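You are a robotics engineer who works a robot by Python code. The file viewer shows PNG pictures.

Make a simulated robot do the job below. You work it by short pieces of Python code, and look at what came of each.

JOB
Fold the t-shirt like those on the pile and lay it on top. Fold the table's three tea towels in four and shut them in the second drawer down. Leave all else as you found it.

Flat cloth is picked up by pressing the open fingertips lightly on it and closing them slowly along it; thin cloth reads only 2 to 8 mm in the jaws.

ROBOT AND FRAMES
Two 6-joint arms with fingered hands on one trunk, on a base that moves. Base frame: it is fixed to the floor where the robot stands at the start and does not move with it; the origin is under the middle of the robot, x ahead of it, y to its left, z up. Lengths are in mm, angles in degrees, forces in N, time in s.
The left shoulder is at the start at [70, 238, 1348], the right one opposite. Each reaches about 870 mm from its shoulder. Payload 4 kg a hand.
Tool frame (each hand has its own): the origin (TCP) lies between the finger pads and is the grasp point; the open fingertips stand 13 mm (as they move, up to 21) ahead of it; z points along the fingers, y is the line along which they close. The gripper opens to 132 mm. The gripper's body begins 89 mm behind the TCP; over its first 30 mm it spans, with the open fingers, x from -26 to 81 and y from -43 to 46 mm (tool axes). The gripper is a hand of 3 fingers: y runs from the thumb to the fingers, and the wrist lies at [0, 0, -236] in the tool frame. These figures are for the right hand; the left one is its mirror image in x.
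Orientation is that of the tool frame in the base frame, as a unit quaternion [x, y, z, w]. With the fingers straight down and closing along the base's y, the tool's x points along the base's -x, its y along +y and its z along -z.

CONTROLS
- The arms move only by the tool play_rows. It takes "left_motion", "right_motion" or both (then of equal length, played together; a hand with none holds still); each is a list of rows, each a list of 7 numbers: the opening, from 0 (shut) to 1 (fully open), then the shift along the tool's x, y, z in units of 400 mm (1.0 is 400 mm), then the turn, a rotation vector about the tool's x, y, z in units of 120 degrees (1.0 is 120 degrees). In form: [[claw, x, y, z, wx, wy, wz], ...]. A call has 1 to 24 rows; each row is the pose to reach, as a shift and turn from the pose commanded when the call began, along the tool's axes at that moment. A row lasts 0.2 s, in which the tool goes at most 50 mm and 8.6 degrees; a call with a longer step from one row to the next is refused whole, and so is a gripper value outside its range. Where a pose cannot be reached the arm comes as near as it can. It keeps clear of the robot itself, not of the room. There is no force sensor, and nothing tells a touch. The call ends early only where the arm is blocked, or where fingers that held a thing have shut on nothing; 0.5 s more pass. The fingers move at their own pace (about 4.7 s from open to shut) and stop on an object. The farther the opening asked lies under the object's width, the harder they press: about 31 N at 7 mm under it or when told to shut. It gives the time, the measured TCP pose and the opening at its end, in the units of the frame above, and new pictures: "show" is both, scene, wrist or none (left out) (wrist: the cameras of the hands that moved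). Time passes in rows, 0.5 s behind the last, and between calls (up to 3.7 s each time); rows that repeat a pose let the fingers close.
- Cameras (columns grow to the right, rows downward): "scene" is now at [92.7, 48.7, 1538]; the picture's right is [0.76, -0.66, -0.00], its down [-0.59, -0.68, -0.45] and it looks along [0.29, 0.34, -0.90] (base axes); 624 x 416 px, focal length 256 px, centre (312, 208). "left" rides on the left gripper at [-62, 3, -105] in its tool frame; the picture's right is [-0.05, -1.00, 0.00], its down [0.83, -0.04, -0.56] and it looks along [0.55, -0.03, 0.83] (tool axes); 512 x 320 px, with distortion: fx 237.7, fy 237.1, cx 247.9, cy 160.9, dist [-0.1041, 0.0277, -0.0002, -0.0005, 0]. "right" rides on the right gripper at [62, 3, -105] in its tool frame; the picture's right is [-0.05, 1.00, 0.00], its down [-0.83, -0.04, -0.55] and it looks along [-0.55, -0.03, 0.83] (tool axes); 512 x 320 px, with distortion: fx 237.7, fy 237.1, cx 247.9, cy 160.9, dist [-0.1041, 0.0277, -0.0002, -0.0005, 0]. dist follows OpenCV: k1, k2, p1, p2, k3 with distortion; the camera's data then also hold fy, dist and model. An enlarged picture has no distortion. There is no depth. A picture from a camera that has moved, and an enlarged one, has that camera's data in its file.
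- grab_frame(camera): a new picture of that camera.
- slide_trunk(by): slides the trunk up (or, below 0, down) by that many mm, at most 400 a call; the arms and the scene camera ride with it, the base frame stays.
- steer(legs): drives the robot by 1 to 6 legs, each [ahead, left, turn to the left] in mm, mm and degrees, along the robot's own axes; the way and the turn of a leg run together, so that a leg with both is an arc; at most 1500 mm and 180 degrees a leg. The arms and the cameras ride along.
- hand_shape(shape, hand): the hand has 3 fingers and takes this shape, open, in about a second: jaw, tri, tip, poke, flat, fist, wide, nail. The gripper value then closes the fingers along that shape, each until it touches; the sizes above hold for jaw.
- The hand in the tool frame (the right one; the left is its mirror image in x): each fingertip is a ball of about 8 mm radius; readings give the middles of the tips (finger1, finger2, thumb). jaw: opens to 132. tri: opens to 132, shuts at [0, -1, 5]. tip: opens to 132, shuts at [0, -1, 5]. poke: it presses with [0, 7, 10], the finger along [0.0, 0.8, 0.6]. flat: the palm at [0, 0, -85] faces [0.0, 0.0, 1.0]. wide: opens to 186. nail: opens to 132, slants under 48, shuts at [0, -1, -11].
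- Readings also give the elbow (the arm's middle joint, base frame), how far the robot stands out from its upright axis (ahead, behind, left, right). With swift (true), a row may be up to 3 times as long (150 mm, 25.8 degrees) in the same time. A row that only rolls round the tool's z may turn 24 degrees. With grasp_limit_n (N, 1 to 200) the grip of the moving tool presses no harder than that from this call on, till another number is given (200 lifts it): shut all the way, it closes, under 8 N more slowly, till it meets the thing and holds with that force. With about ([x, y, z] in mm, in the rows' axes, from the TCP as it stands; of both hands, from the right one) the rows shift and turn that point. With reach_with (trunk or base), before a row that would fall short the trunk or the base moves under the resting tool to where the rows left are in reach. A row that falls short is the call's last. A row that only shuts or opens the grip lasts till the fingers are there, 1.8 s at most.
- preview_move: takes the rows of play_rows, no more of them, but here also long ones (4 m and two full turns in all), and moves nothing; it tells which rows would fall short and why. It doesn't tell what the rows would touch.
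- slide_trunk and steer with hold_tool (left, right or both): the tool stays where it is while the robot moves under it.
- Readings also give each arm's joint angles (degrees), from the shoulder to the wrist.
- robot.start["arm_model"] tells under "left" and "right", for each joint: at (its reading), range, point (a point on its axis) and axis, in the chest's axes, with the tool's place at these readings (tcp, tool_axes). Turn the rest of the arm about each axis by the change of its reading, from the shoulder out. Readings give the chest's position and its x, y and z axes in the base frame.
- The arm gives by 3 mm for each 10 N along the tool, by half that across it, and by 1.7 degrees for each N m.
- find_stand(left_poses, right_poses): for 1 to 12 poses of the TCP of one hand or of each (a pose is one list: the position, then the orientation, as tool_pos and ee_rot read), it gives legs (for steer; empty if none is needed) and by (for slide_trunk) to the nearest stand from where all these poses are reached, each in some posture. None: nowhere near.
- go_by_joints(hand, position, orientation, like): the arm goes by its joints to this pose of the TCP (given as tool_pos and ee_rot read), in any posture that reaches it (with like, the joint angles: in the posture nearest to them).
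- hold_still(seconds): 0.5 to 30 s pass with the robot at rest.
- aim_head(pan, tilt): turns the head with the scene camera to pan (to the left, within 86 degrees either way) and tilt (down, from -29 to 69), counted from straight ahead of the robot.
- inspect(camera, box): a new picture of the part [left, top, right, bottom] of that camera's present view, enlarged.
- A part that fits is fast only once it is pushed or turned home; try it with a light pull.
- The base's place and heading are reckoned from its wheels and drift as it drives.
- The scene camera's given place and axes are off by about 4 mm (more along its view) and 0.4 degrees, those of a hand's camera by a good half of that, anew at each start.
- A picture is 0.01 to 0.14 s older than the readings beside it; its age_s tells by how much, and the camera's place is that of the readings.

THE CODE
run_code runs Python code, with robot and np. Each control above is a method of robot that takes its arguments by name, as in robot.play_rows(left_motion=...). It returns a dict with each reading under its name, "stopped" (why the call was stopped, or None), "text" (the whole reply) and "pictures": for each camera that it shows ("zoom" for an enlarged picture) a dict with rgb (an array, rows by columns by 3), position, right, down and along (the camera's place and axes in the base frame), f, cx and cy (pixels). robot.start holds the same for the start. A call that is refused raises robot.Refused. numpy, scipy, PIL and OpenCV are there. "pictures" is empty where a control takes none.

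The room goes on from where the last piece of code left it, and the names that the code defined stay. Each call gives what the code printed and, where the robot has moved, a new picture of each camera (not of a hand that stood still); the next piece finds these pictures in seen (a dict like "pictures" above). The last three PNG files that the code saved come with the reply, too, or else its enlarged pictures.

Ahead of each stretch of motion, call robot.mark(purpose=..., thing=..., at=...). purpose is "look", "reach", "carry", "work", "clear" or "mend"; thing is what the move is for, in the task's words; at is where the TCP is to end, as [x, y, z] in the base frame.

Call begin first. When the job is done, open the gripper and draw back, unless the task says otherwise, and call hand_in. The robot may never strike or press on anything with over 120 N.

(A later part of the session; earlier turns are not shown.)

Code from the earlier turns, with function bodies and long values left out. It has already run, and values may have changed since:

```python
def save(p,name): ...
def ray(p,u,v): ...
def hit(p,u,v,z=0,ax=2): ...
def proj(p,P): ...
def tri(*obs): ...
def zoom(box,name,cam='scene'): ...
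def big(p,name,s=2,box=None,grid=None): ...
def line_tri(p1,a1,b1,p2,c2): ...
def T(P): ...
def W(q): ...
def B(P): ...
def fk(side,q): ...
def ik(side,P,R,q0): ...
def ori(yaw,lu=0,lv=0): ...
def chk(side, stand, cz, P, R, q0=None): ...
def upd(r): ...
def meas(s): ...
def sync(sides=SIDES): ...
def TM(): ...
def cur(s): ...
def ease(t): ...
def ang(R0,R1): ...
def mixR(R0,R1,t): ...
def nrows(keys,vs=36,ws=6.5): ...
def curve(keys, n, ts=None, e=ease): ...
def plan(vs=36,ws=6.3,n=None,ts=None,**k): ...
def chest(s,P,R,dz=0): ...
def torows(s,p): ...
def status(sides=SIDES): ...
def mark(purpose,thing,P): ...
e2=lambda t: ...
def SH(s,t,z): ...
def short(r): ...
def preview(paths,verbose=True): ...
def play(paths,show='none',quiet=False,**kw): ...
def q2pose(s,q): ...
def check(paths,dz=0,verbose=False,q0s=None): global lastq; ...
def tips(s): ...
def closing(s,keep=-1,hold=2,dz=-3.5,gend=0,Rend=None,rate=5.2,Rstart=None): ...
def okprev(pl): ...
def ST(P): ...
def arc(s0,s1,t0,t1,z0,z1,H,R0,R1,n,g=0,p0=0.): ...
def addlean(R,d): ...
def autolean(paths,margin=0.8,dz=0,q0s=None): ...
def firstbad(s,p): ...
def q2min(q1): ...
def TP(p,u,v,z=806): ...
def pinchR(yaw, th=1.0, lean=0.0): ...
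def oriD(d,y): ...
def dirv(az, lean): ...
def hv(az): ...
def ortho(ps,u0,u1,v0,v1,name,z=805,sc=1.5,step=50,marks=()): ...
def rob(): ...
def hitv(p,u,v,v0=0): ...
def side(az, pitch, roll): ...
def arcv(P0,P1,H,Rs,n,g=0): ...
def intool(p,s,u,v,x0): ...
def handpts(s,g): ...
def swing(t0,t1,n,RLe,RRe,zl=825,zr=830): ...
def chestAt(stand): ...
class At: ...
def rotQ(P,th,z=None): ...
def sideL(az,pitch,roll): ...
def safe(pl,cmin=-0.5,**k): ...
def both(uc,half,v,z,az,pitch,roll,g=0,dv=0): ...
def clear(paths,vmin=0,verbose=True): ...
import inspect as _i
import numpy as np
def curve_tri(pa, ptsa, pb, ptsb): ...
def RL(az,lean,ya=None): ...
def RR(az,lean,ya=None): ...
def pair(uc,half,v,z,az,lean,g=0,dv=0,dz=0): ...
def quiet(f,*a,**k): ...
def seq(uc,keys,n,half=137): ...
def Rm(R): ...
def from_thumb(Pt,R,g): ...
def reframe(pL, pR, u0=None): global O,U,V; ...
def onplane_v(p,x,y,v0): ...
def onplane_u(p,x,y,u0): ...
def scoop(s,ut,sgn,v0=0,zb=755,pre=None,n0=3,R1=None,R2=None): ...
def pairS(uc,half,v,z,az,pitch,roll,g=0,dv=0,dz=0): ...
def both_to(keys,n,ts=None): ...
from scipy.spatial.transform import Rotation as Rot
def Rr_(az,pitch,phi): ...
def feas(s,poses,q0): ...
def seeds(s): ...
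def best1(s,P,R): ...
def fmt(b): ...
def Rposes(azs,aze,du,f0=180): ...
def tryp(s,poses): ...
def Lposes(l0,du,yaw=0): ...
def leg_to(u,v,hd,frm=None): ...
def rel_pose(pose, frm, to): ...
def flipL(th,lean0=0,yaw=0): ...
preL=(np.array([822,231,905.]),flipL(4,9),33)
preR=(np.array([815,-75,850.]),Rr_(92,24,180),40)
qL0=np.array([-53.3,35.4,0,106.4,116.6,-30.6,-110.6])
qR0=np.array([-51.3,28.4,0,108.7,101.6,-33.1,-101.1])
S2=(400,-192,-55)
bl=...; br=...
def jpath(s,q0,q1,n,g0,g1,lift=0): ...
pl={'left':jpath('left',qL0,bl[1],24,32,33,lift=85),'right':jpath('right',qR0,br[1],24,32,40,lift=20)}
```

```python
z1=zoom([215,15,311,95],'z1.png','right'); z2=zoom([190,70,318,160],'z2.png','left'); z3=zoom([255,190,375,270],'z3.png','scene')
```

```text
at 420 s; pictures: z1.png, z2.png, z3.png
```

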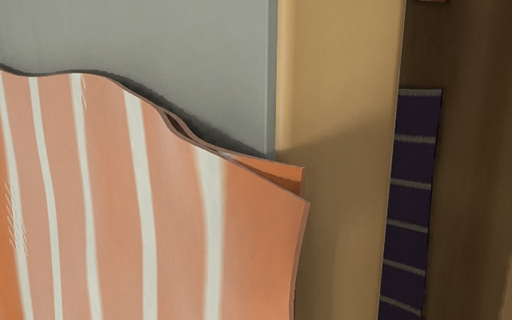

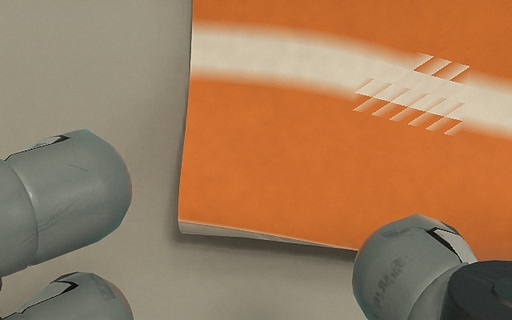

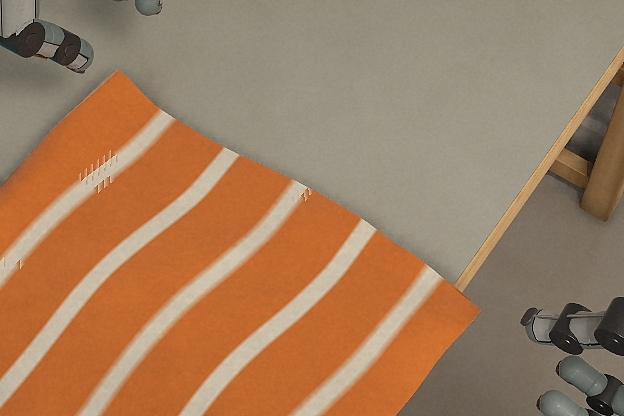

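```python
for nm,a in [('far',((z3,120,69),(z2,178,222))),('near top',((z3,480,310),(z1,309,203)))]:
    P,e=tri(*a); print(nm,T(P),e)
print('far z806',TP(z2,179,232,805),TP(z2,178,222,812),TP(z3,120,69,812))
print('edge scene',TP(z3,455,287,802),TP(z3,620,48,802))
print('edge right cam',TP(z1,277,150,802),TP(z1,279,10,802))
print('bottom corner',TP(z1,304,167,803),TP(z1,304,167,800), 'top',TP(z1,309,203,803),TP(z1,309,203,799))
print('face bottom',TP(z1,398,150,769.5))
sc=seen['scene']; print('left near corner',TP(sc,268,367,805),'far left',TP(sc,205,316,810))
```

```text
far [833.8 249.3 828.2] [1.2619881060428653, 1.2619881060432727]
near top [836.1 -13.  799.9] [0.8851650283248564, 0.8851650283249747]
far z806 [836.7 258.5 805. ] [836.3 253.4 812. ] [841.2 259.5 812. ]
edge scene [840.    6.5 802. ] [1050.2   10.5  802. ]
edge right cam [843.7  -4.6 802. ] [866.8  -4.2 802. ]
bottom corner [842.9 -17.1 803. ] [841.7 -11.9 800. ] top [837.1 -19.4 803. ] [835.2 -12.6 799. ]
face bottom [839.4   1.2 769.5]
left near corner [473.  -19.1 805. ] far left [462.8 183.1 810. ]
at 420 s; pictures: none, as the robot has not moved
```

```python
def plane_of(p,a,b):
    o,d1=ray(p,*a); _,d2=ray(p,*b); n=np.cross(d1,d2); n/=np.linalg.norm(n); return np.array(o),n
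def edge_at(u,obs):
    A=[];bb=[]
    for p,a,b in obs:
        o,n=plane_of(p,a,b); oT=T(o); nT=T(o+n)-oT
        A.append(nT[1:]); bb.append(nT@oT-nT[0]*u)
    return np.linalg.lstsq(np.array(A),np.array(bb),rcond=None)[0]
print('top edge',edge_at(840,[(z3,(455,287),(620,48)),(z1,(277,150),(279,10))]))
print('bottom edge',edge_at(840,[(z3,(463,292),(622,64)),(z1,(398,150),(405,10))]))
print(T(z1['position']),T(z2['position']),T(z3['position']))
```

```text
top edge [  7.7 795.4]
bottom edge [  7.4 765.2]
[ 879.1 -169.3  890.9] [ 812.1  186.3 1020.4] [ 503.5 -123.1 1500.4]
at 420 s; pictures: none, as the robot has not moved
```

```python
def from_fing(Pf,R,g): return (np.array(Pf,float)-Rm(R)@np.array([0,(g/2+8),5.]),R,g)
RS=Rr_(92,20,180)
pr=from_fing((820,-24,783),RS,38)
pL=(np.array([823,232,842.]),flipL(4,9),31)
pl={'left':curve([cur('left'),pL],5),'right':curve([cur('right'),pr],5)}
if safe(pl):
    r=play(pl)
    z4=zoom([200,70,392,190],'z4.png','right'); z5=zoom([150,70,342,190],'z5.png','left')
```

```text
left n 5 err 0.0@4 body 3.3@0 step 16 0.1 min [  37.  -11.   59.    1. -107.  -29.] max [ 37. -11.  69.   1. -98. -28.]
right n 5 err 0.0@2 body 17.4@4 step 17 1.0 min [-22.   8.  93.  82. -54.  89.] max [-15.  17. 106.  82. -52.  99.]
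clear {'left': (26.4, 4, 2), 'right': (15.8, 4, 0)}
left at [822.9 231.9 841.4] off [-0.1 -0.1 -0.6] ang 0.2 gap 31.2 tips [[-12.4, 24.4, 5.9], [12.2, 24.0, 5.8], [-0.6, -24.7, 4.2]] q [37.2, -10.9, 0.0, 59.1, 1.3, -97.8, -29.1]
right at [819.1 -18.9 810.2] off [-0.7  0.5  0.1] ang 0.3 gap 38.4 tips [[12.1, 27.2, 5.2], [-11.9, 26.5, 4.4], [-0.5, -28.5, 3.5]] q [-15.1, 8.3, 0.0, 93.1, 82.4, -54.3, 89.1]
t 421.9 chest z 1300.0
at 422 s; pictures: scene, right, left, z4.png, z5.png
```

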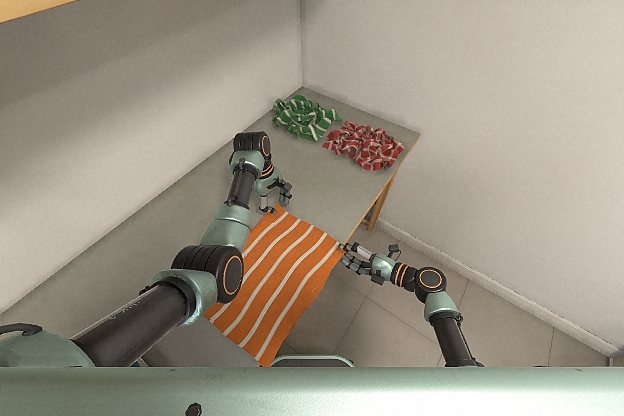

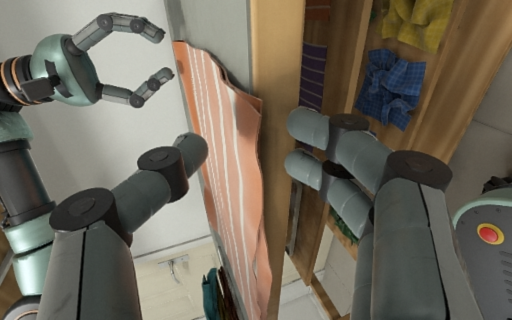

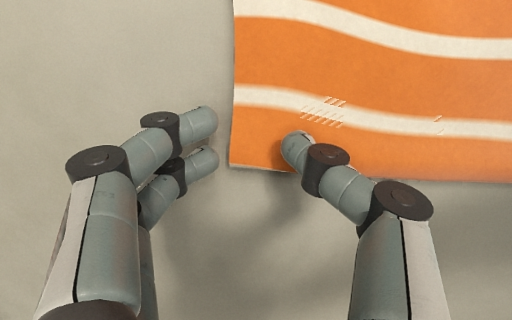

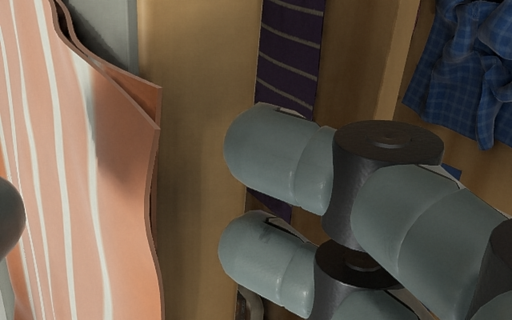

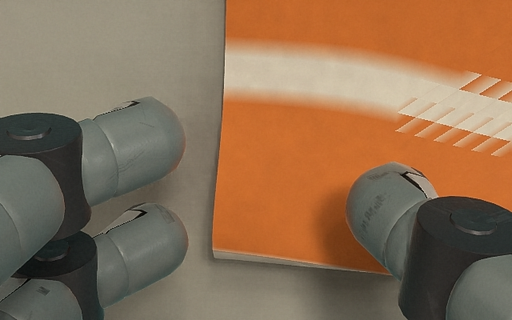

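```python
for nm,a in [('top corner',((z1,309,203),(z4,160,128))),('bottom corner',((z1,304,167),(z4,161,88))),('far',((z2,179,232),(z5,213,257))),('far top',((z2,178,222),(z5,213,248)))]:
    P,e=tri(*a); print(nm,T(P),e)
print('top edge',edge_at(840,[(z4,(137,75),(136,5)),(z1,(277,150),(279,10))]))
print('bottom edge',edge_at(840,[(z4,(254,100),(262,5)),(z1,(398,150),(405,10))]))
print(TP(z5,213,257,806),TP(z5,225,10,806))
print(tips('left'),tips('right'))
```

```text
top corner [838.1 -23.6 805.2] [0.18491146002260805, 0.1849114600228292]
bottom corner [842.4 -15.8 801.9] [0.3576780427513634, 0.35767804275138043]
far [835.4 254.2 817.7] [0.12070198876844639, 0.12070198876845156]
far top [835.5 251.1 819. ] [0.03342529090148322, 0.03342529090137455]
top edge [ -6.1 802.8]
bottom edge [-16.  781.5]
[837.  259.9 806. ] [835.4 197.  806. ]
[[847.6 218.8 839.2]
 [847.4 243.1 835.4]
 [798.6 230.6 835.7]] [[831.3 -22.8 782.8]
 [807.4 -24.3 783.8]
 [818.2  -6.  835.8]]
at 422 s; pictures: none, as the robot has not moved
```

```python
z6=zoom([230,0,326,60],'z6.png','right'); z7=zoom([225,75,321,135],'z7.png','right')
for z in (799,802,805):
    print(z,'z1 top',TP(z1,277,150,z)[1].round(1),'z4 top',TP(z4,137,70,z)[1].round(1),'| bottom z1',TP(z1,398,150,z-32)[1].round(1),'z4',TP(z4,255,90,z-32)[1].round(1))
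print(T(z4['position']))
```

```text
799 z1 top 1.0 z4 top 4.0 | bottom z1 4.7 z4 7.4
802 z1 top -4.6 z4 top -4.1 | bottom z1 0.5 z4 2.6
805 z1 top -10.1 z4 top -12.3 | bottom z1 -3.7 z4 -2.3
[ 884.8 -115.8  843.2]
at 422 s; pictures: z6.png, z7.png
```

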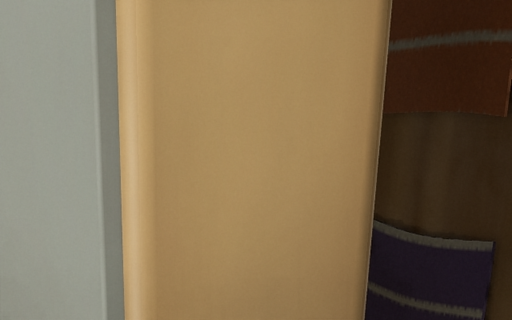

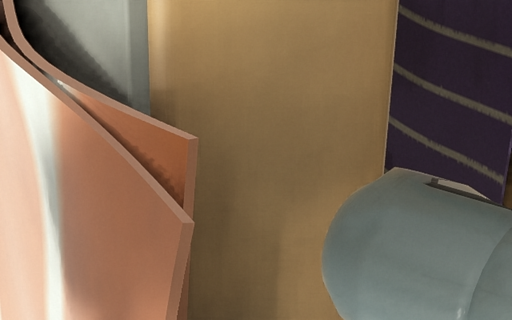

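```python
rr=[from_fing((821,v,z),RS,g) for v,z,g in [(-16,785,38),(-9.5,789,38),(-8,796,37),(-6.5,803,35),(-3,809,32),(1,812,29),(5,812.5,26),(9,812.5,24)]]
RLp=flipL(7,7)
def tipz_fix(P,R,g,zf):
    f=[P+Rm(R)@np.array([x,g/2+8,5.]) for x in (-12,12)]
    return P+np.array([0,0,zf-min(a[2] for a in f)])
P0=tipz_fix(np.array([823,233,815.]),RLp,31,808.5); print(P0, P0+Rm(RLp)@np.array([0,-24.5,4]))
c=cur('left')
ll=[(c[0]*(1-t)+P0*t,mixR(c[1],RLp,min(1,t*1.5)),31) for t in (0.4,0.75,0.93,1)]
for g in (26,21,16,11,6,1,0,0,0):
    k=(31-g)/31
    R=flipL(7+3*k,7)
    ll.append((tipz_fix(P0+np.array([-(31-g)*0.42,0,0]),R,g,808.5-2.0*k),R,g))
rr+= [rr[-1]]*(len(ll)-len(rr))
pl={'left':ll,'right':rr}
check(pl); clear(pl)
if okprev(pl):
    mark('reach','orange tea towel, right-hand corners',ll[-1][0])
    r=play(pl,grasp_limit_n=12)
    z4=zoom([170,70,362,190],'z4.png','right'); z5=zoom([150,70,342,190],'z5.png','left'); z3=zoom([245,185,380,275],'z3.png','scene')
```

```text
[823. 233. 812.] [799.2 232.5 805.1]
left n 13 err 0.0@0 body 2.5@11 step 11 1.4 min [ 29. -11.  59.   1. -95. -32.] max [ 35. -10.  67.   3. -91. -30.]
right n 13 err 0.0@2 body 13.4@8 step 8 0.0 min [-14.   4.  93.  75. -56.  90.] max [-13.   7.  97.  80. -54.  96.]
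clear {'left': (-4.9, 5, 2), 'right': (-1.7, 3, 0)}
left at [811.4 230.  814.3] off [ 1.4 -3.   2.9] ang 0.2 gap 9.6 tips [[-12.1, 7.8, 4.3], [11.9, 7.8, 4.3], [-0.2, -8.6, 0.7]] q [29.2, -9.7, 0.0, 66.7, 2.9, -91.4, -31.7]
right at [819.2  -4.4 828.3] off [ -1.7 -15.5  -4.7] ang 2.1 gap 24.0 tips [[11.7, 25.6, 7.0], [-12.1, 19.3, 4.8], [0.3, -21.1, 4.0]] q [-14.3, 5.4, 0.0, 97.8, 72.6, -55.5, 98.0]
t 424.9 chest z 1300.0
at 425 s; pictures: scene, right, left, z4.png, z5.png, z3.png
```

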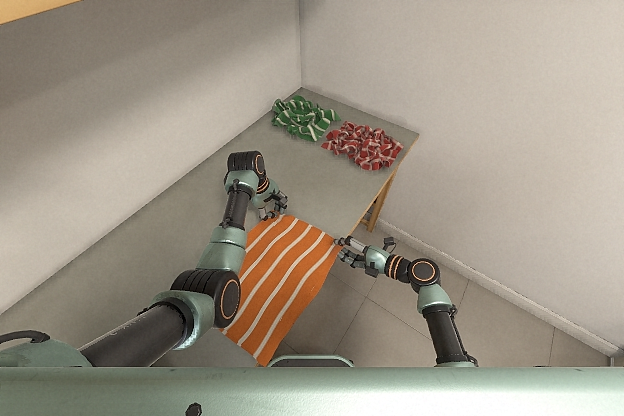

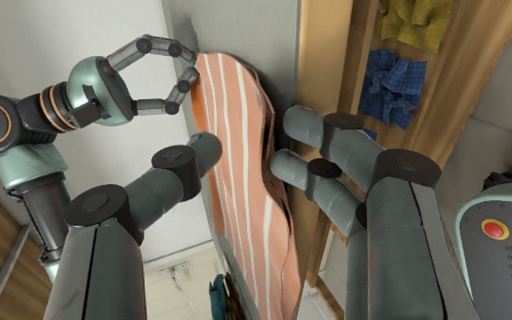

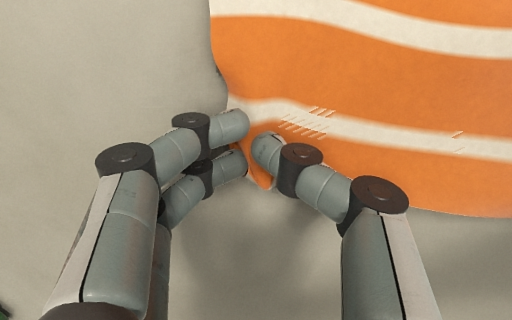

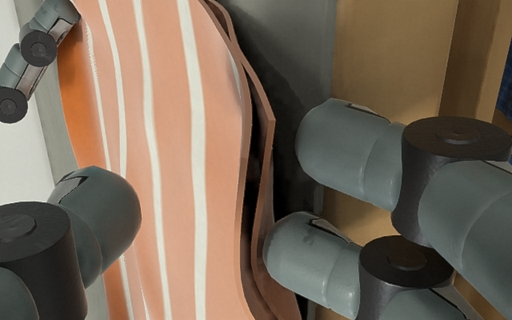

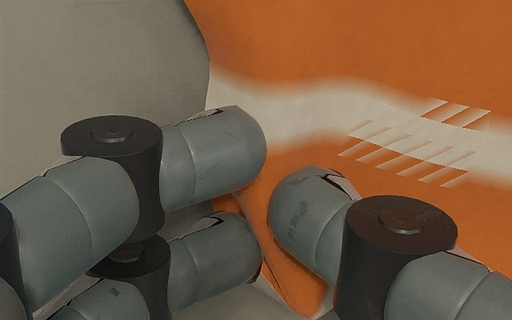

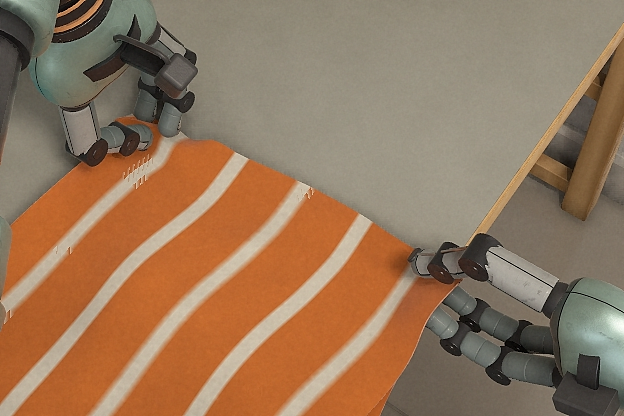

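```python
c=cur('right'); print(c[0],tips('right'),tips('left'))
rr=[(np.array([821,-8,829.]),RS,24),(np.array([821,-8,834.]),RS,24),(np.array([821,-5,838.]),RS,24),(np.array([821,2,837.5]),RS,24),(np.array([821,9,836.5]),RS,24),(np.array([821,13,836.]),RS,24)]
# ease the left thumb's pressure on the table at the same time
cl=cur('left')
ll=[(cl[0]+np.array([0.5,-1,1.0*min(i+1,3)]),mixR(cl[1],flipL(4,7),min(1,(i+1)/4)),0) for i in range(6)]
pl={'left':ll,'right':rr}; check(pl); clear(pl)
mark('mend','orange tea towel, near corner',rr[-1][0])
r=play(pl,grasp_limit_n=12)
z4=zoom([170,70,362,190],'z4.png','right'); z5=zoom([150,70,342,190],'z5.png','left'); z3=zoom([245,185,380,275],'z3.png','scene')
```

```text
[820.9  11.1 833. ] [[830.8  -7.1 801.9]
 [807.1  -7.5 808.7]
 [819.3   7.3 846.4]] [[819.5 217.4 812.9]
 [820.1 241.2 810. ]
 [803.  229.7 812.1]]
left n 6 err 0.0@0 body 3.3@0 step 1 1.5 min [ 31. -10.  59.  -0. -94. -31.] max [ 34. -10.  64.   3. -92. -30.]
right n 6 err 0.0@0 body 12.5@5 step 7 0.0 min [-14.   3.  96.  73. -56.  94.] max [-12.   6.  98.  77. -55.  96.]
clear {'left': (-2.7, 0, 2), 'right': (3.6, 0, 0)}
left at [811.2 232.4 814.8] off [0.7 0.4 0.4] ang 0.4 gap 4.4 tips [[-11.9, 2.4, 2.3], [12.1, 8.0, 4.0], [0.0, -6.5, 1.5]] q [33.5, -11.0, 0.0, 60.7, -0.9, -94.3, -30.1]
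right at [819.8  13.7 836. ] off [-1.2  0.7  0. ] ang 0.3 gap 23.2 tips [[11.7, 19.4, 4.9], [-12.1, 19.3, 4.8], [0.3, -21.1, 4.0]] q [-12.8, 4.0, 0.0, 96.5, 74.4, -56.0, 95.8]
t 426.4 chest z 1300.0
at 426 s; pictures: scene, right, left, z4.png, z5.png, z3.png
```

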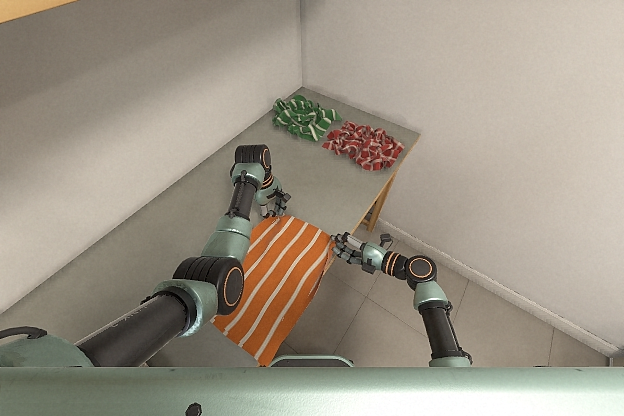

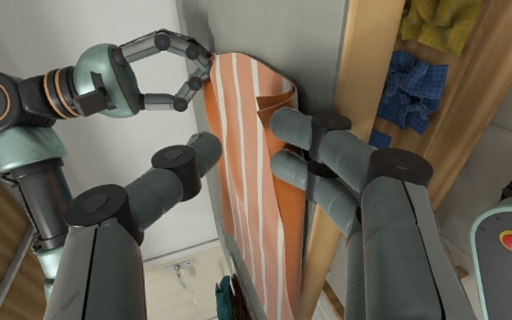

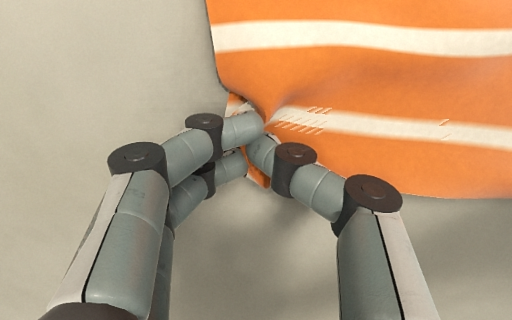

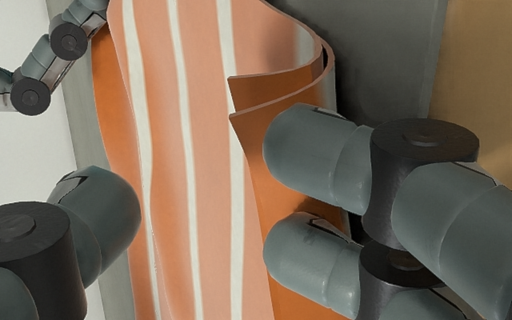

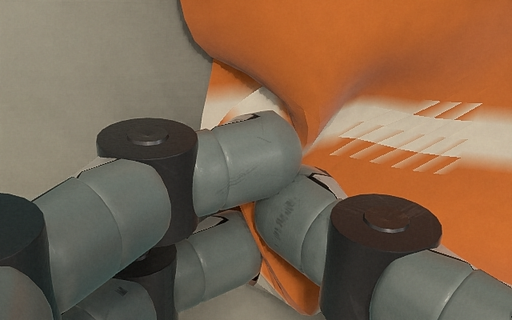

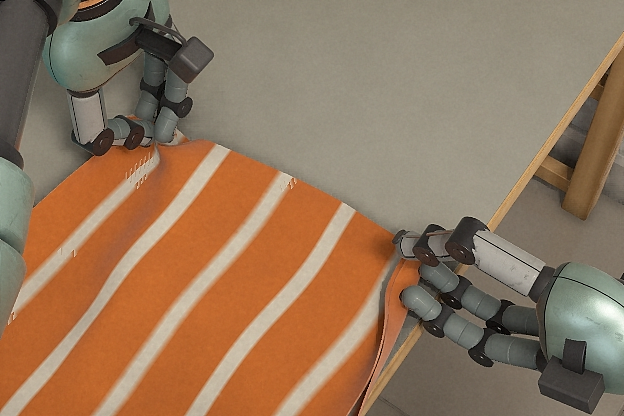

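```python
P,e=tri((z4,229,117),(z3,420,262)); print(T(P),e)
tp=tips('right'); Pf=(tp[0]+tp[1])/2; print(Pf)
rr=[]
for k in np.linspace(0,1,7)[1:]:
    rr.append(from_fing(Pf+np.array([0,-1*k,1.5*k]),Rr_(92+3*k,20+42*k,180),24+4*k))
for g in (23,18,13,8,3,0,0,0):
    k=(28-g)/28
    rr.append(from_fing(Pf+np.array([0,-1+3*k,1.5+1*k]),Rr_(95,62,180),g))
pl={'right':rr}
if safe(pl):
    r=play(pl,grasp_limit_n=12)
    z4=zoom([170,70,362,190],'z4.png','right'); z3=zoom([245,185,380,275],'z3.png','scene')
```

```text
[830.   26.3 824.4] [2.844463828952396, 2.844463828952532]
[819.6  11.7 816.2]
right n 14 err 0.0@10 body -8.3@5 step 3 7.0 min [-12. -18. 101.   7. -90. 106.] max [ -0.   2. 107.  61. -60. 120.]
clear {'right': (6.0, 0, 0)}
at 426 s; pictures: none, as the robot has not moved
```

```python
def RTip(k,out):
    R=Rr_(92,20+40*k,180)
    ax=R[:,1]
    return Rot.from_rotvec(ax*np.radians(out*k)).as_matrix()@R
for out in (-25,-18,18,25):
    R=RTip(1,out); print(out,np.round(R[:,2],2),end=' '); check({'right':[from_fing(Pf,RTip(k,out),26) for k in np.linspace(0,1,8)]})
```

```text
-25 [-0.4  0.4 -0.8] right n 8 err 0.0@0 body 4.8@7 step 2 6.7 min [ -13.   -5.   84.   34. -102.   96.] max [ 14.   4.  99.  73. -56. 125.]
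-18 [-0.3  0.5 -0.8] right n 8 err 0.0@0 body 2.4@7 step 2 6.3 min [-13.  -7.  92.  28. -99.  96.] max [ 10.   4. 100.  73. -56. 125.]
18 [ 0.3  0.5 -0.8] right n 8 err 21.8@7 body -13.8@6 step 2 6.3 min [-15. -23.  97.   1. -70.  96.] max [-12.   4. 112.  73. -56. 116.]
25 [ 0.4  0.5 -0.8] right n 8 err 35.6@7 body -13.8@5 step 2 6.7 min [-18. -23.  97.   1. -61.  96.] max [-13.   4. 113.  73. -55. 115.]
at 426 s; pictures: none, as the robot has not moved
```

```python
rr=[from_fing(Pf+np.array([0,-1*k,2*k]),RTip(k,-18),24+4*k) for k in np.linspace(0,1,7)[1:]]
for g in (23,18,13,8,3,0,0,0):
    k=(28-g)/28
    rr.append(from_fing(Pf+np.array([-1*k,-1+5*k,2+0.5*k]),RTip(1,-18),g))
pl={'right':rr}
if safe(pl):
    r=play(pl,grasp_limit_n=12)
    z4=zoom([170,70,362,190],'z4.png','right'); z3=zoom([245,185,380,275],'z3.png','scene')
```

```text
right n 14 err 0.0@6 body 2.4@5 step 2 7.3 min [ -10.   -7.   92.   28. -100.  105.] max [ 10.   3. 100.  63. -62. 125.]
clear {'right': (4.7, 5, 0)}
right at [819.6  20.5 827.1] off [-0.4  0.3  0.3] ang 0.3 gap 0.0 tips [[12.1, 3.9, 6.1], [-12.4, 4.0, 6.4], [0.6, -3.9, 5.4]] q [8.5, -5.9, 0.0, 93.0, 29.2, -99.0, 125.0]
t 429.7 chest z 1300.0
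at 431 s; pictures: scene, right, z4.png, z3.png
```

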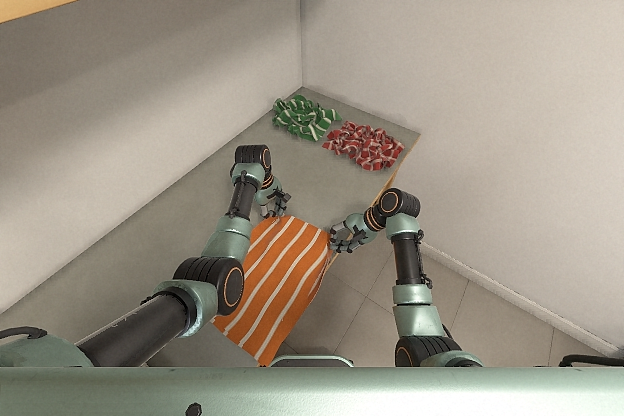

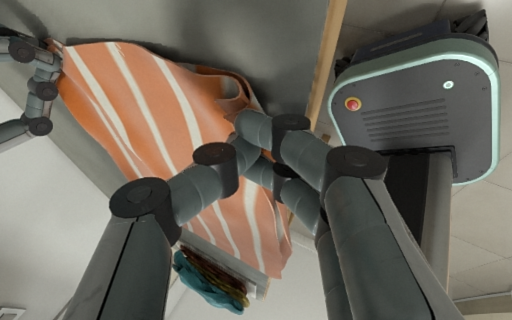

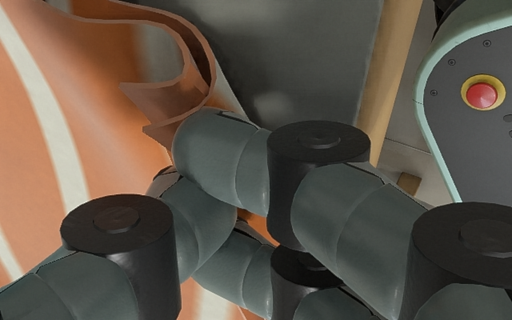

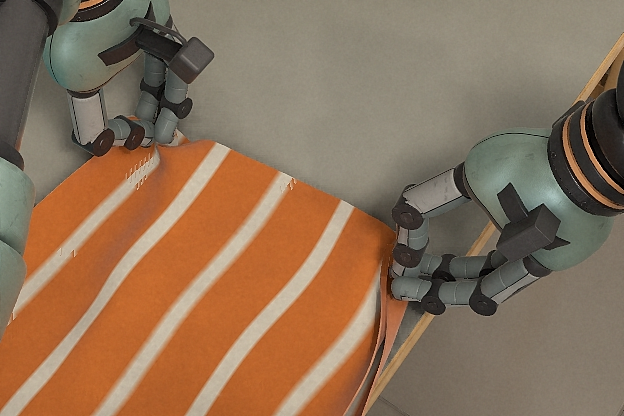

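```python
tp=tips('right'); print(tp)
R5=RTip(0.8,-10)
rr=[]
for (v,z,g,k) in [(12,818,5,0.1),(7,815.5,10,0.3),(3,814,15,0.5),(0,813,20,0.75),(-2,812.5,25,1),(-2,812.5,29,1)]:
    rr.append(from_fing((819,v,z),mixR(cur('right')[1],R5,k),g))
pl={'right':rr}
if safe(pl):
    r=play(pl)
    z4=zoom([170,70,362,190],'z4.png','right'); z3=zoom([310,225,370,265],'z3.png','scene')
    print(tips('right'))
```

```text
[[829.1  22.3 816.9]
 [805.9  17.7 823.2]
 [818.3  26.5 824.5]]
right n 6 err 0.0@4 body 3.5@0 step 3 3.2 min [ -2.  -6.  94.  29. -98. 123.] max [  8.  -5. 103.  31. -87. 125.]
clear {'right': (0.9, 3, 0)}
right at [818.7  12.8 830.3] off [-0.5  0.1  0. ] ang 0.3 gap 28.4 tips [[12.2, 21.6, 5.1], [-11.7, 22.8, 4.3], [-0.1, -22.7, 4.1]] q [-1.6, -5.1, 0.0, 103.4, 31.1, -87.2, 122.5]
t 434.9 chest z 1300.0
[[830.5   0.4 811.6]
 [807.1  -3.9 814.1]
 [817.3  33.1 841.2]]
at 435 s; pictures: scene, right, z4.png, z3.png
```

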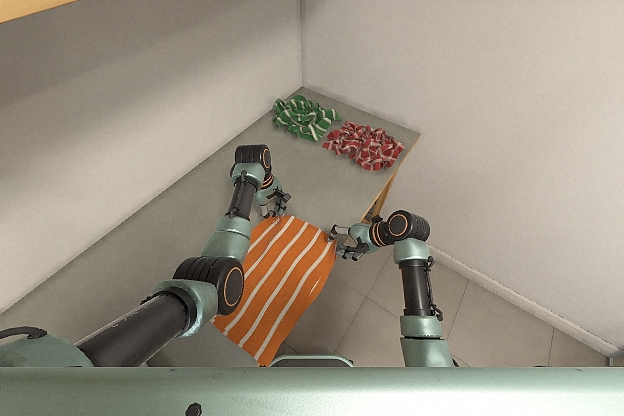

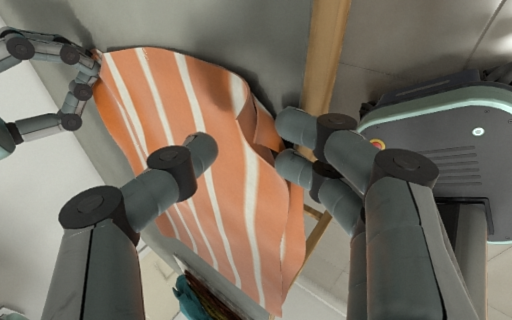

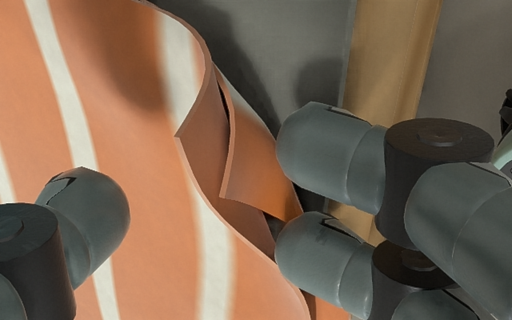

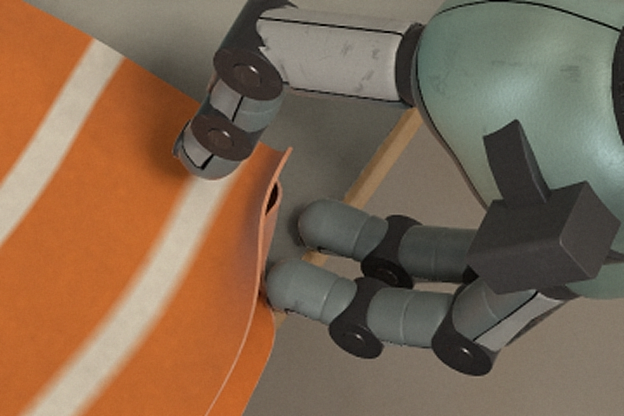

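```python
z6=zoom([225,90,305,190],'z6.png','right')
z7=zoom([325,235,349,251],'z7.png','scene')
P,e=tri((z4,177,137),(z3,290,148)); print('top corner',T(P),e)
for a in [(266,213),(270,190)]:
    P,e=tri((z4,222,197),(z3,*a)); print('bottom corner',T(P),e)
print(TP(z4,212,62,806),TP(z4,290,220,804),T(z4['position']))
```

```text
top corner [833.5  21.3 830.7] [1.7414576099876695, 1.741457609987742]
bottom corner [816.1  17.  823. ] [2.094879875921429, 2.09487987592122]
bottom corner [819.9  16.8 826.8] [4.485692364389157, 4.485692364389204]
[835.3  29.8 806. ] [799.7   8.3 804. ] [896.7 -45.7 903.5]
at 435 s; pictures: z6.png, z7.png
```

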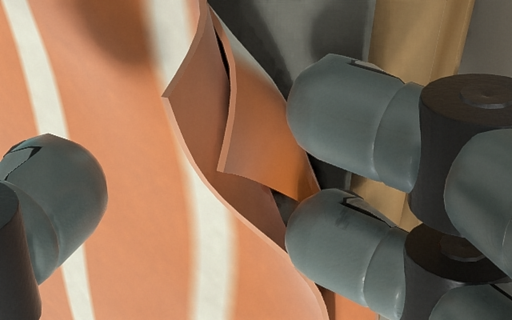

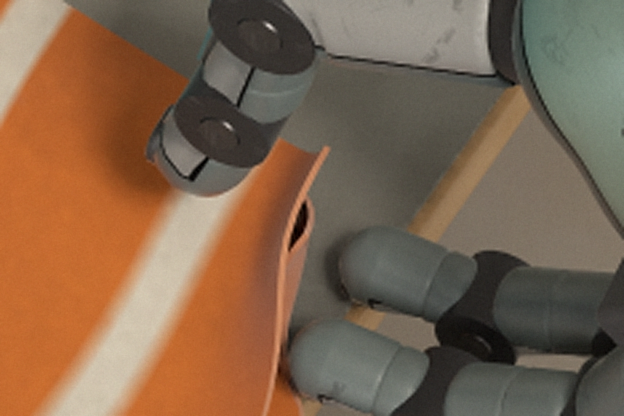

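```python
R6=Rot.from_rotvec(Rr_(106,56,180)[:,1]*np.radians(-6)).as_matrix()@Rr_(106,56,180)
c=cur('right'); rr=[]
for (u,v,z,g,k) in [(820,0,812.5,29,0.4),(822,3,812,29,0.8),(823,5,812,26,1),(823,6,811.5,21,1),(823,6.5,811.5,16,1),(823,7,811.5,11,1),(823,8,811.5,6,1),(823,9,811.5,1,1),(823,9,811.5,0,1),(823,9,811.5,0,1),(823,9,811.5,0,1)]:
    rr.append(from_fing((u,v,z),mixR(c[1],R6,k),g))
print([np.round(x[0]+x[1]@np.array([0,-(x[2]/2+9),4])).tolist() for x in rr])
pl={'right':rr}
if safe(pl):
    r=play(pl,grasp_limit_n=12)
    z4=zoom([190,90,350,190],'z4.png','right'); z3=zoom([310,225,370,265],'z3.png','scene')
```

```text
[[815.0, 36.0, 841.0], [814.0, 39.0, 839.0], [813.0, 39.0, 837.0], [815.0, 36.0, 834.0], [816.0, 32.0, 831.0], [817.0, 29.0, 828.0], [818.0, 26.0, 825.0], [819.0, 23.0, 822.0], [819.0, 22.0, 822.0], [819.0, 22.0, 822.0], [819.0, 22.0, 822.0]]
right n 11 err 0.0@0 body 2.5@2 step 3 5.4 min [  1.  -7.  96.  27. -95. 112.] max [  5.  -5. 101.  30. -91. 119.]
clear {'right': (0.2, 10, 0)}
right at [821.7  13.7 820.6] off [-0.8  0.8  0.5] ang 0.1 gap 0.0 tips [[12.4, 4.7, 5.6], [-12.0, 3.8, 6.0], [0.0, -5.4, 5.3]] q [4.5, -5.5, 0.0, 96.7, 28.6, -94.4, 112.0]
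t 437.8 chest z 1300.0
at 438 s; pictures: scene, right, z4.png, z3.png
```

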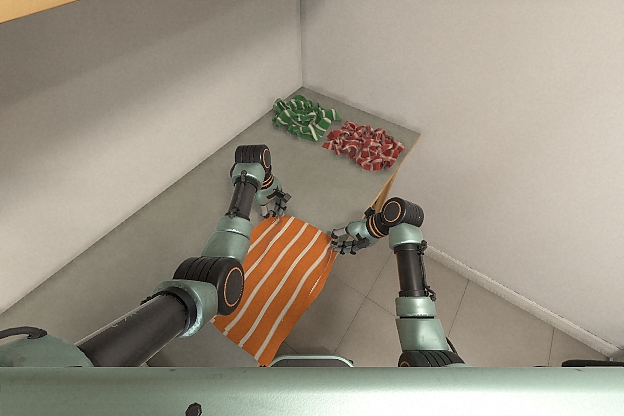

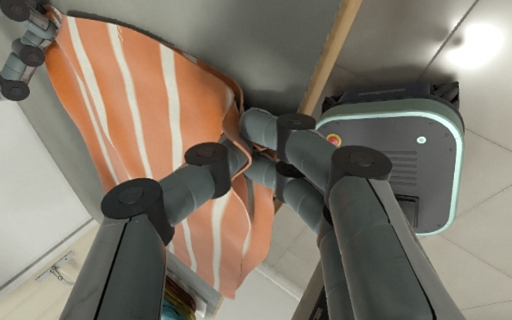

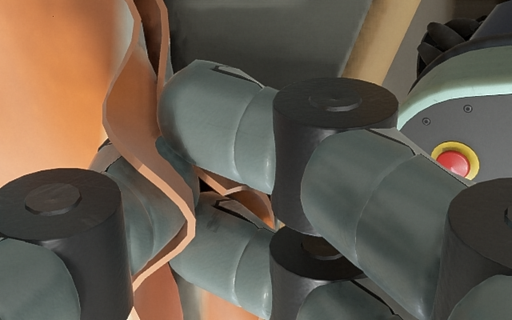

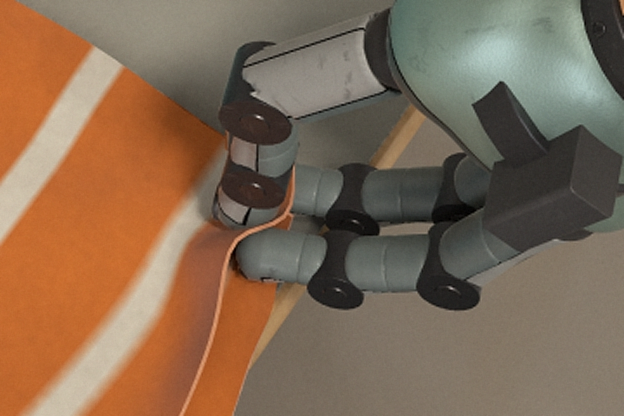

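```python
print('hem',TP(z3,275,290,803),TP(z3,236,412,803),'edge',TP(z3,262,345,802),TP(z3,410,112,802))
print('corner',TP(z4,272,228,803),TP(z4,272,228,808),TP(z4,240,190,806))
print(tips('right'),tips('left'))
zq=zoom([195,190,375,375],'zq.png','scene')
ortho(zq,420,900,-60,320,'o.png',z=806,sc=2)
```

```text
hem [807.5   8.  803. ] [770.4  -3.1 803. ] edge [791.7   2.1 802. ] [879.8   6.6 802. ]
corner [805.8   1.7 803. ] [811.    0.5 808. ] [813.1   9.3 806. ]
[[833.   16.8 812.3]
 [809.7   9.7 814.6]
 [819.1  20.7 819.3]] [[813.7 219.9 814.2]
 [819.7 243.5 810. ]
 [804.9 231.8 812.8]]
at 438 s; pictures: zq.png, o.png
```

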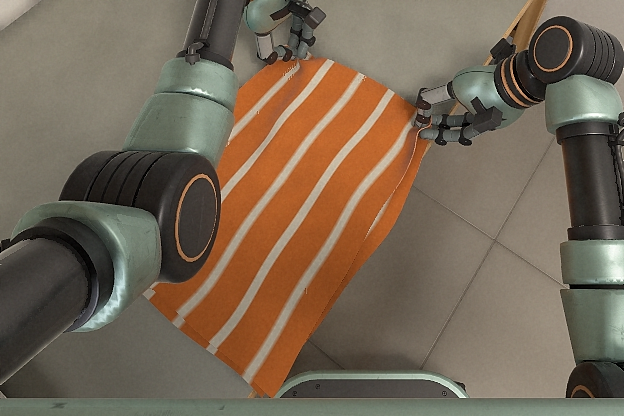

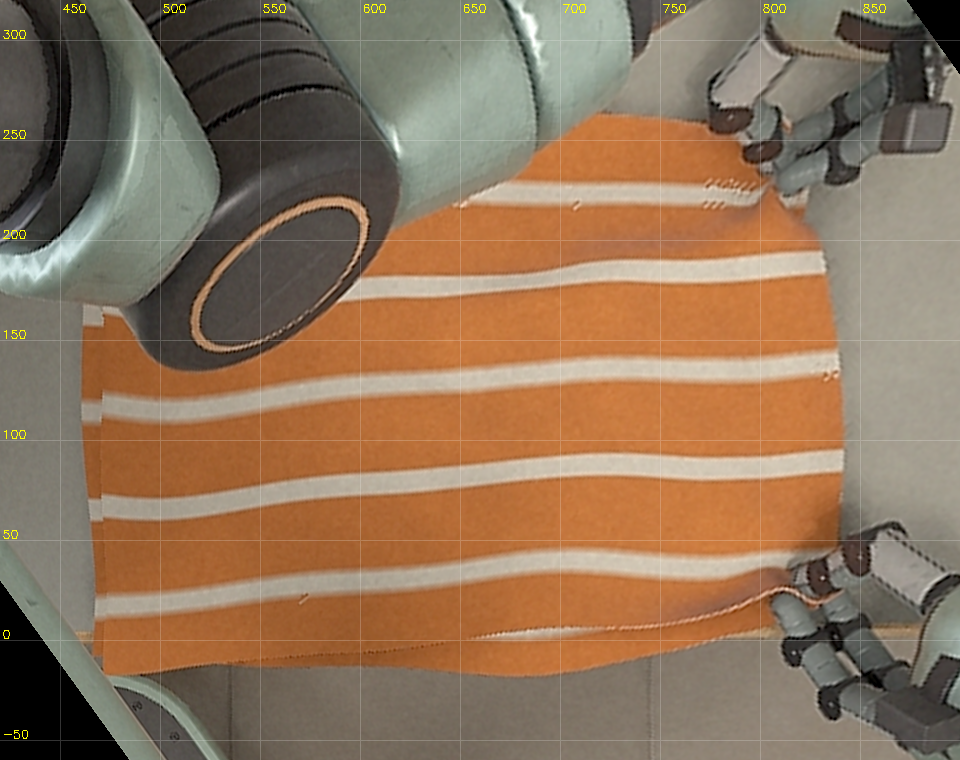

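```python
cl=cur('left'); cr=cur('right')
kR=(np.array([818,26,852.]),Rr_(96,28,180),0)
kL=(np.array([812,230,832.]),flipL(8,8),0)
pl={'right':curve([cr,(np.array([821,16,838.]),mixR(cr[1],kR[1],0.4),0),kR],6),'left':curve([cl,kL],6)}
if safe(pl):
    r=play(pl,grasp_limit_n=12)
    z4=zoom([170,60,362,180],'z4.png','right'); z5=zoom([150,70,342,190],'z5.png','left'); z3=zoom([245,185,380,275],'z3.png','scene')
```

```text
right n 6 err 0.0@1 body 5.2@0 step 8 6.5 min [ -9.  -4.  98.  32. -92. 107.] max [  3.   1. 103.  59. -65. 114.]
left n 6 err 0.0@0 body 2.5@5 step 4 0.8 min [ 31. -11.  61.  -1. -96. -31.] max [ 33. -10.  67.   2. -95. -30.]
clear {'right': (6.4, 0, 0), 'left': (0.8, 0, 0)}
right at [816.9  26.1 852.3] off [-1.1  0.1  0.3] ang 0.3 gap 0.0 tips [[12.4, 4.7, 5.6], [-12.0, 4.6, 5.2], [0.8, -4.9, 4.7]] q [-9.7, 1.3, 0.0, 102.3, 59.0, -65.0, 107.5]
left at [811.5 230.1 831.4] off [-0.5  0.1 -0.6] ang 0.3 gap 1.6 tips [[-12.0, 3.4, 3.0], [12.4, 6.9, 4.7], [-1.0, -6.4, 1.8]] q [31.0, -10.6, 0.0, 67.5, 1.8, -96.2, -30.9]
t 439.7 chest z 1300.0
at 440 s; pictures: scene, right, left, z4.png, z5.png, z3.png
```

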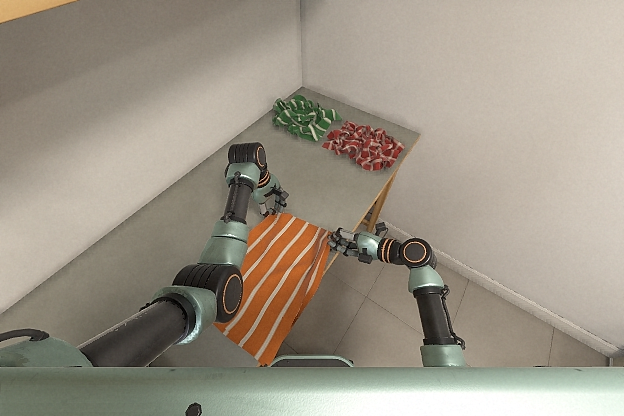

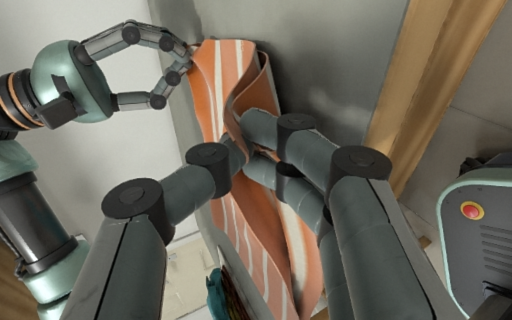

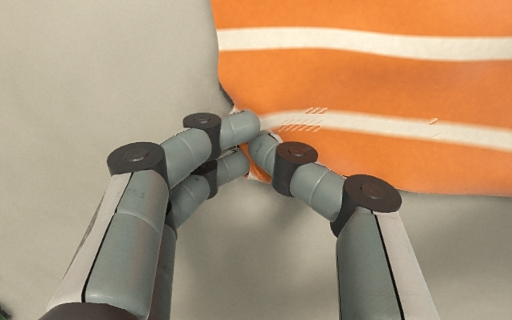

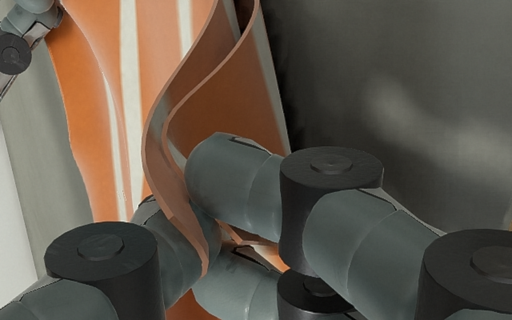

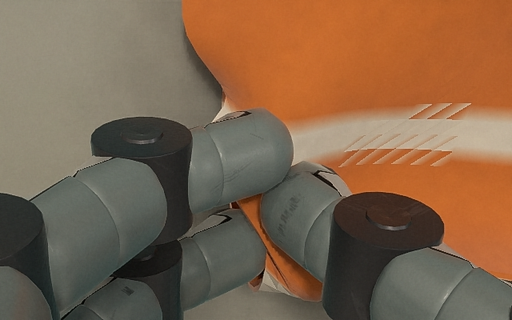

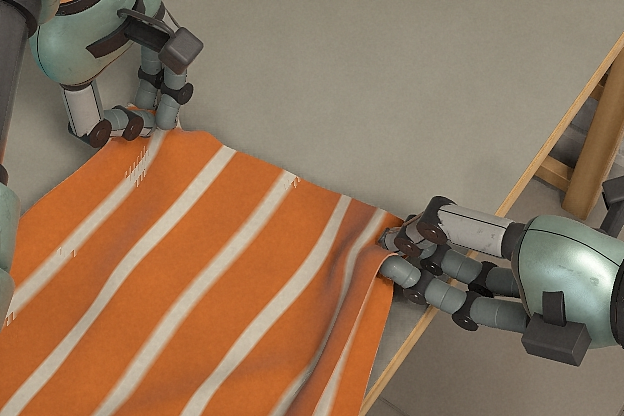

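```python
cl=cur('left'); cr=cur('right')
kR=(np.array([762,6,900.]),Rr_(104,24,88),0)
kL=(np.array([768,232,898.]),flipL(30,11),0)
pl={'right':curve([cr,(np.array([796,16,882.]),Rr_(99,26,135),0),kR],13),'left':curve([cl,(np.array([797,231,868.]),flipL(17,10),0),kL],13)}
if safe(pl):
    mark('work','orange tea towel: second fold',np.array([480,0,826.]))
    r=play(pl,grasp_limit_n=14)
    z4=zoom([130,40,386,200],'z4.png','right'); z5=zoom([130,40,386,200],'z5.png','left'); z3=zoom([215,170,395,290],'z3.png','scene')
```

```text
right n 13 err 0.0@7 body 10.6@0 step 7 9.2 min [-15.   1. 103.  59. -73.  15.] max [-10.   3. 113.  64. -65. 103.]
left n 13 err 0.0@3 body 2.5@0 step 8 2.1 min [ 14. -10.  69.   3. -99. -32.] max [ 30.   0. 100.  27. -95. -31.]
clear {'right': (33.0, 0, 4), 'left': (21.5, 0, 0)}
at 440 s; pictures: none, as the robot has not moved
```

```python
pl={'right':curve([cr,(np.array([796,16,882.]),Rr_(99,26,135),0),kR],15),'left':curve([cl,(np.array([797,231,868.]),flipL(17,10),0),kL],15)}
if safe(pl):
    mark('work','orange tea towel: second fold',np.array([480,0,826.]))
    r=play(pl,grasp_limit_n=14)
    z4=zoom([130,40,386,200],'z4.png','right'); z5=zoom([130,40,386,200],'z5.png','left'); z3=zoom([215,170,395,290],'z3.png','scene')
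```

```text
right n 15 err 0.0@8 body 10.6@0 step 6 8.0 min [-15.   1. 103.  59. -73.  15.] max [-10.   3. 113.  64. -65. 104.]
left n 15 err 0.0@4 body 2.5@0 step 7 1.9 min [ 14. -10.  69.   3. -99. -32.] max [ 30.   0. 100.  27. -95. -31.]
clear {'right': (32.7, 0, 4), 'left': (20.7, 0, 0)}
right at [761.1   7.  900.5] off [-0.9  1.   0.5] ang 0.2 gap 0.0 tips [[11.4, 2.5, 5.9], [-12.0, 4.6, 5.2], [-0.5, -3.6, 4.4]] q [-15.5, 2.3, 0.0, 113.4, 64.2, -73.1, 15.0]
left at [767.7 231.8 896.8] off [-0.3 -0.2 -1.2] ang 0.3 gap 1.2 tips [[-12.6, 2.8, 2.4], [12.4, 6.9, 4.7], [-1.0, -6.4, 1.8]] q [14.3, 0.1, 0.0, 99.8, 26.6, -94.9, -31.7]
t 443.1 chest z 1300.0
at 443 s; pictures: scene, right, left, z4.png, z5.png, z3.png
```

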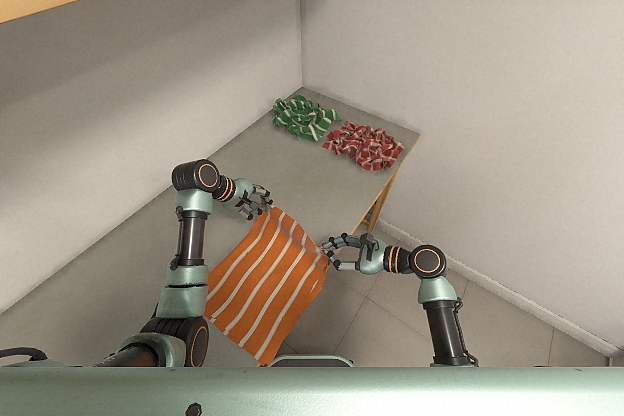

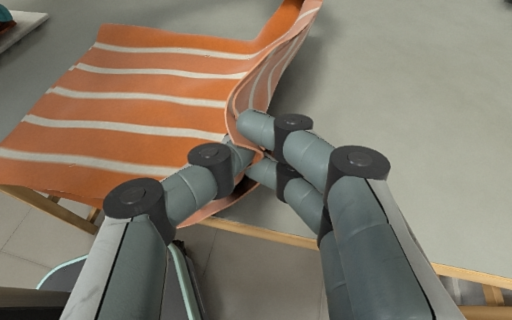

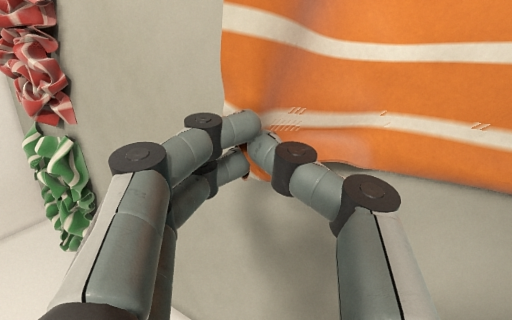

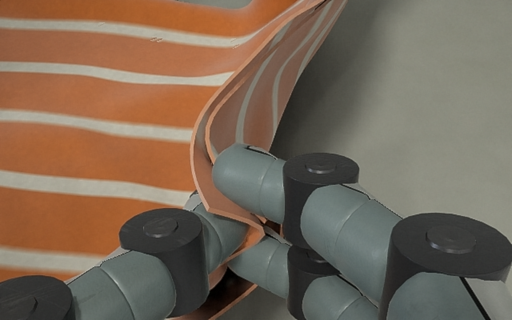

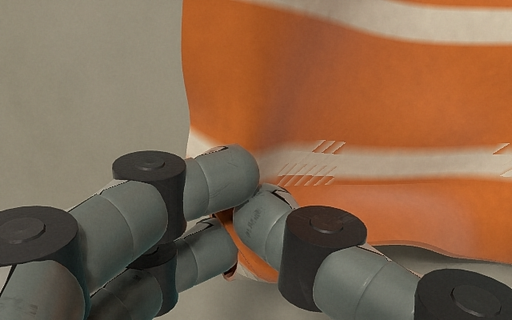

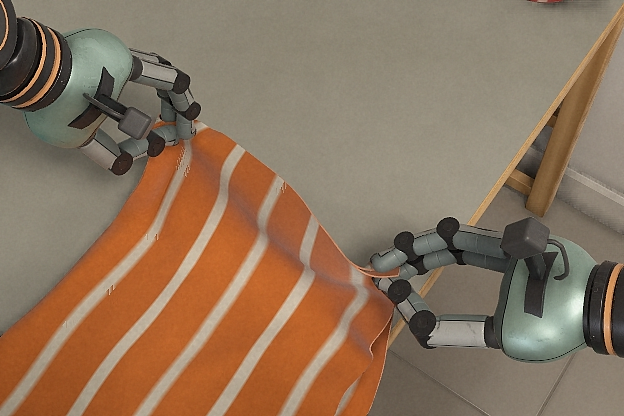

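```python
u0,v0,h0=rob()
S3=(u0-185,v0,h0)
with At((S3[0],S3[1],S3[2],1300)):
    a=rel_pose(cur('right'),(u0,v0,h0),S3) if False else None
kR0=(kR[0]-[185,0,0],kR[1],0); kL0=(kL[0]-[185,0,0],kL[1],0)
eR=(np.array([483,2,828.]),Rr_(118,27,20),0); eL=(np.array([493,236,832.]),flipL(60,12),0)
with At((S3[0],S3[1],S3[2],1300)):
    p2={'right':curve([kR0,eR],11),'left':curve([kL0,eL],11)}
    ok=check(p2); clear(p2)
print(leg_to(*S3))
if ok:
    r=upd(robot.steer(legs=[leg_to(*S3)])); sync(); print(r['stopped'],rob()); status()
    z3=zoom([200,160,425,310],'z3.png','scene'); ortho(z3,400,800,-60,320,'o.png',z=806,sc=2)
```

```text
right n 11 err 0.0@6 body 2.2@10 step 13 8.5 min [-19.  -7. 105.  57. -82. -71.] max [-16.   2. 112.  65. -73.  10.]
left n 11 err 0.0@6 body 10.3@0 step 13 3.4 min [-13.   1.  98.  28. -93. -63.] max [ 13.  21. 104.  76. -51. -33.]
clear {'right': (9.1, 10, 2), 'left': (5.6, 10, 8)}
[np.float64(-149.76729310253864), np.float64(108.60367358767512), 0]
at 443 s; pictures: none, as the robot has not moved
```

```python
r=upd(robot.steer(legs=[[float(x) for x in leg_to(*S3)]])); sync(); print(r['stopped'],rob()); status()
z3=zoom([200,160,425,310],'z3.png','scene'); ortho(z3,400,800,-60,320,'o.png',z=806,sc=2)
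```

```text
None (np.float64(215.26067304425086), np.float64(-190.85008494307323), np.float64(-54.55227499708133))
left at [585.9 233.3 897. ] off [0. 0. 0.] ang 0.0 gap 0.4 tips [[-11.7, 3.0, 3.9], [12.4, 6.9, 4.7], [0.4, -7.5, 2.6]] q [14.4, 0.2, 0.0, 99.8, 26.7, -95.0, -31.7]
right at [578.7   7.6 899.9] off [0. 0. 0.] ang 0.0 gap 0.0 tips [[11.4, 2.5, 5.9], [-12.0, 4.6, 5.2], [-0.5, -3.6, 4.4]] q [-15.6, 2.5, 0.0, 113.2, 64.6, -72.8, 14.6]
t 445.4 chest z 1300.0
at 446 s; pictures: scene, right, left, z3.png, o.png
```

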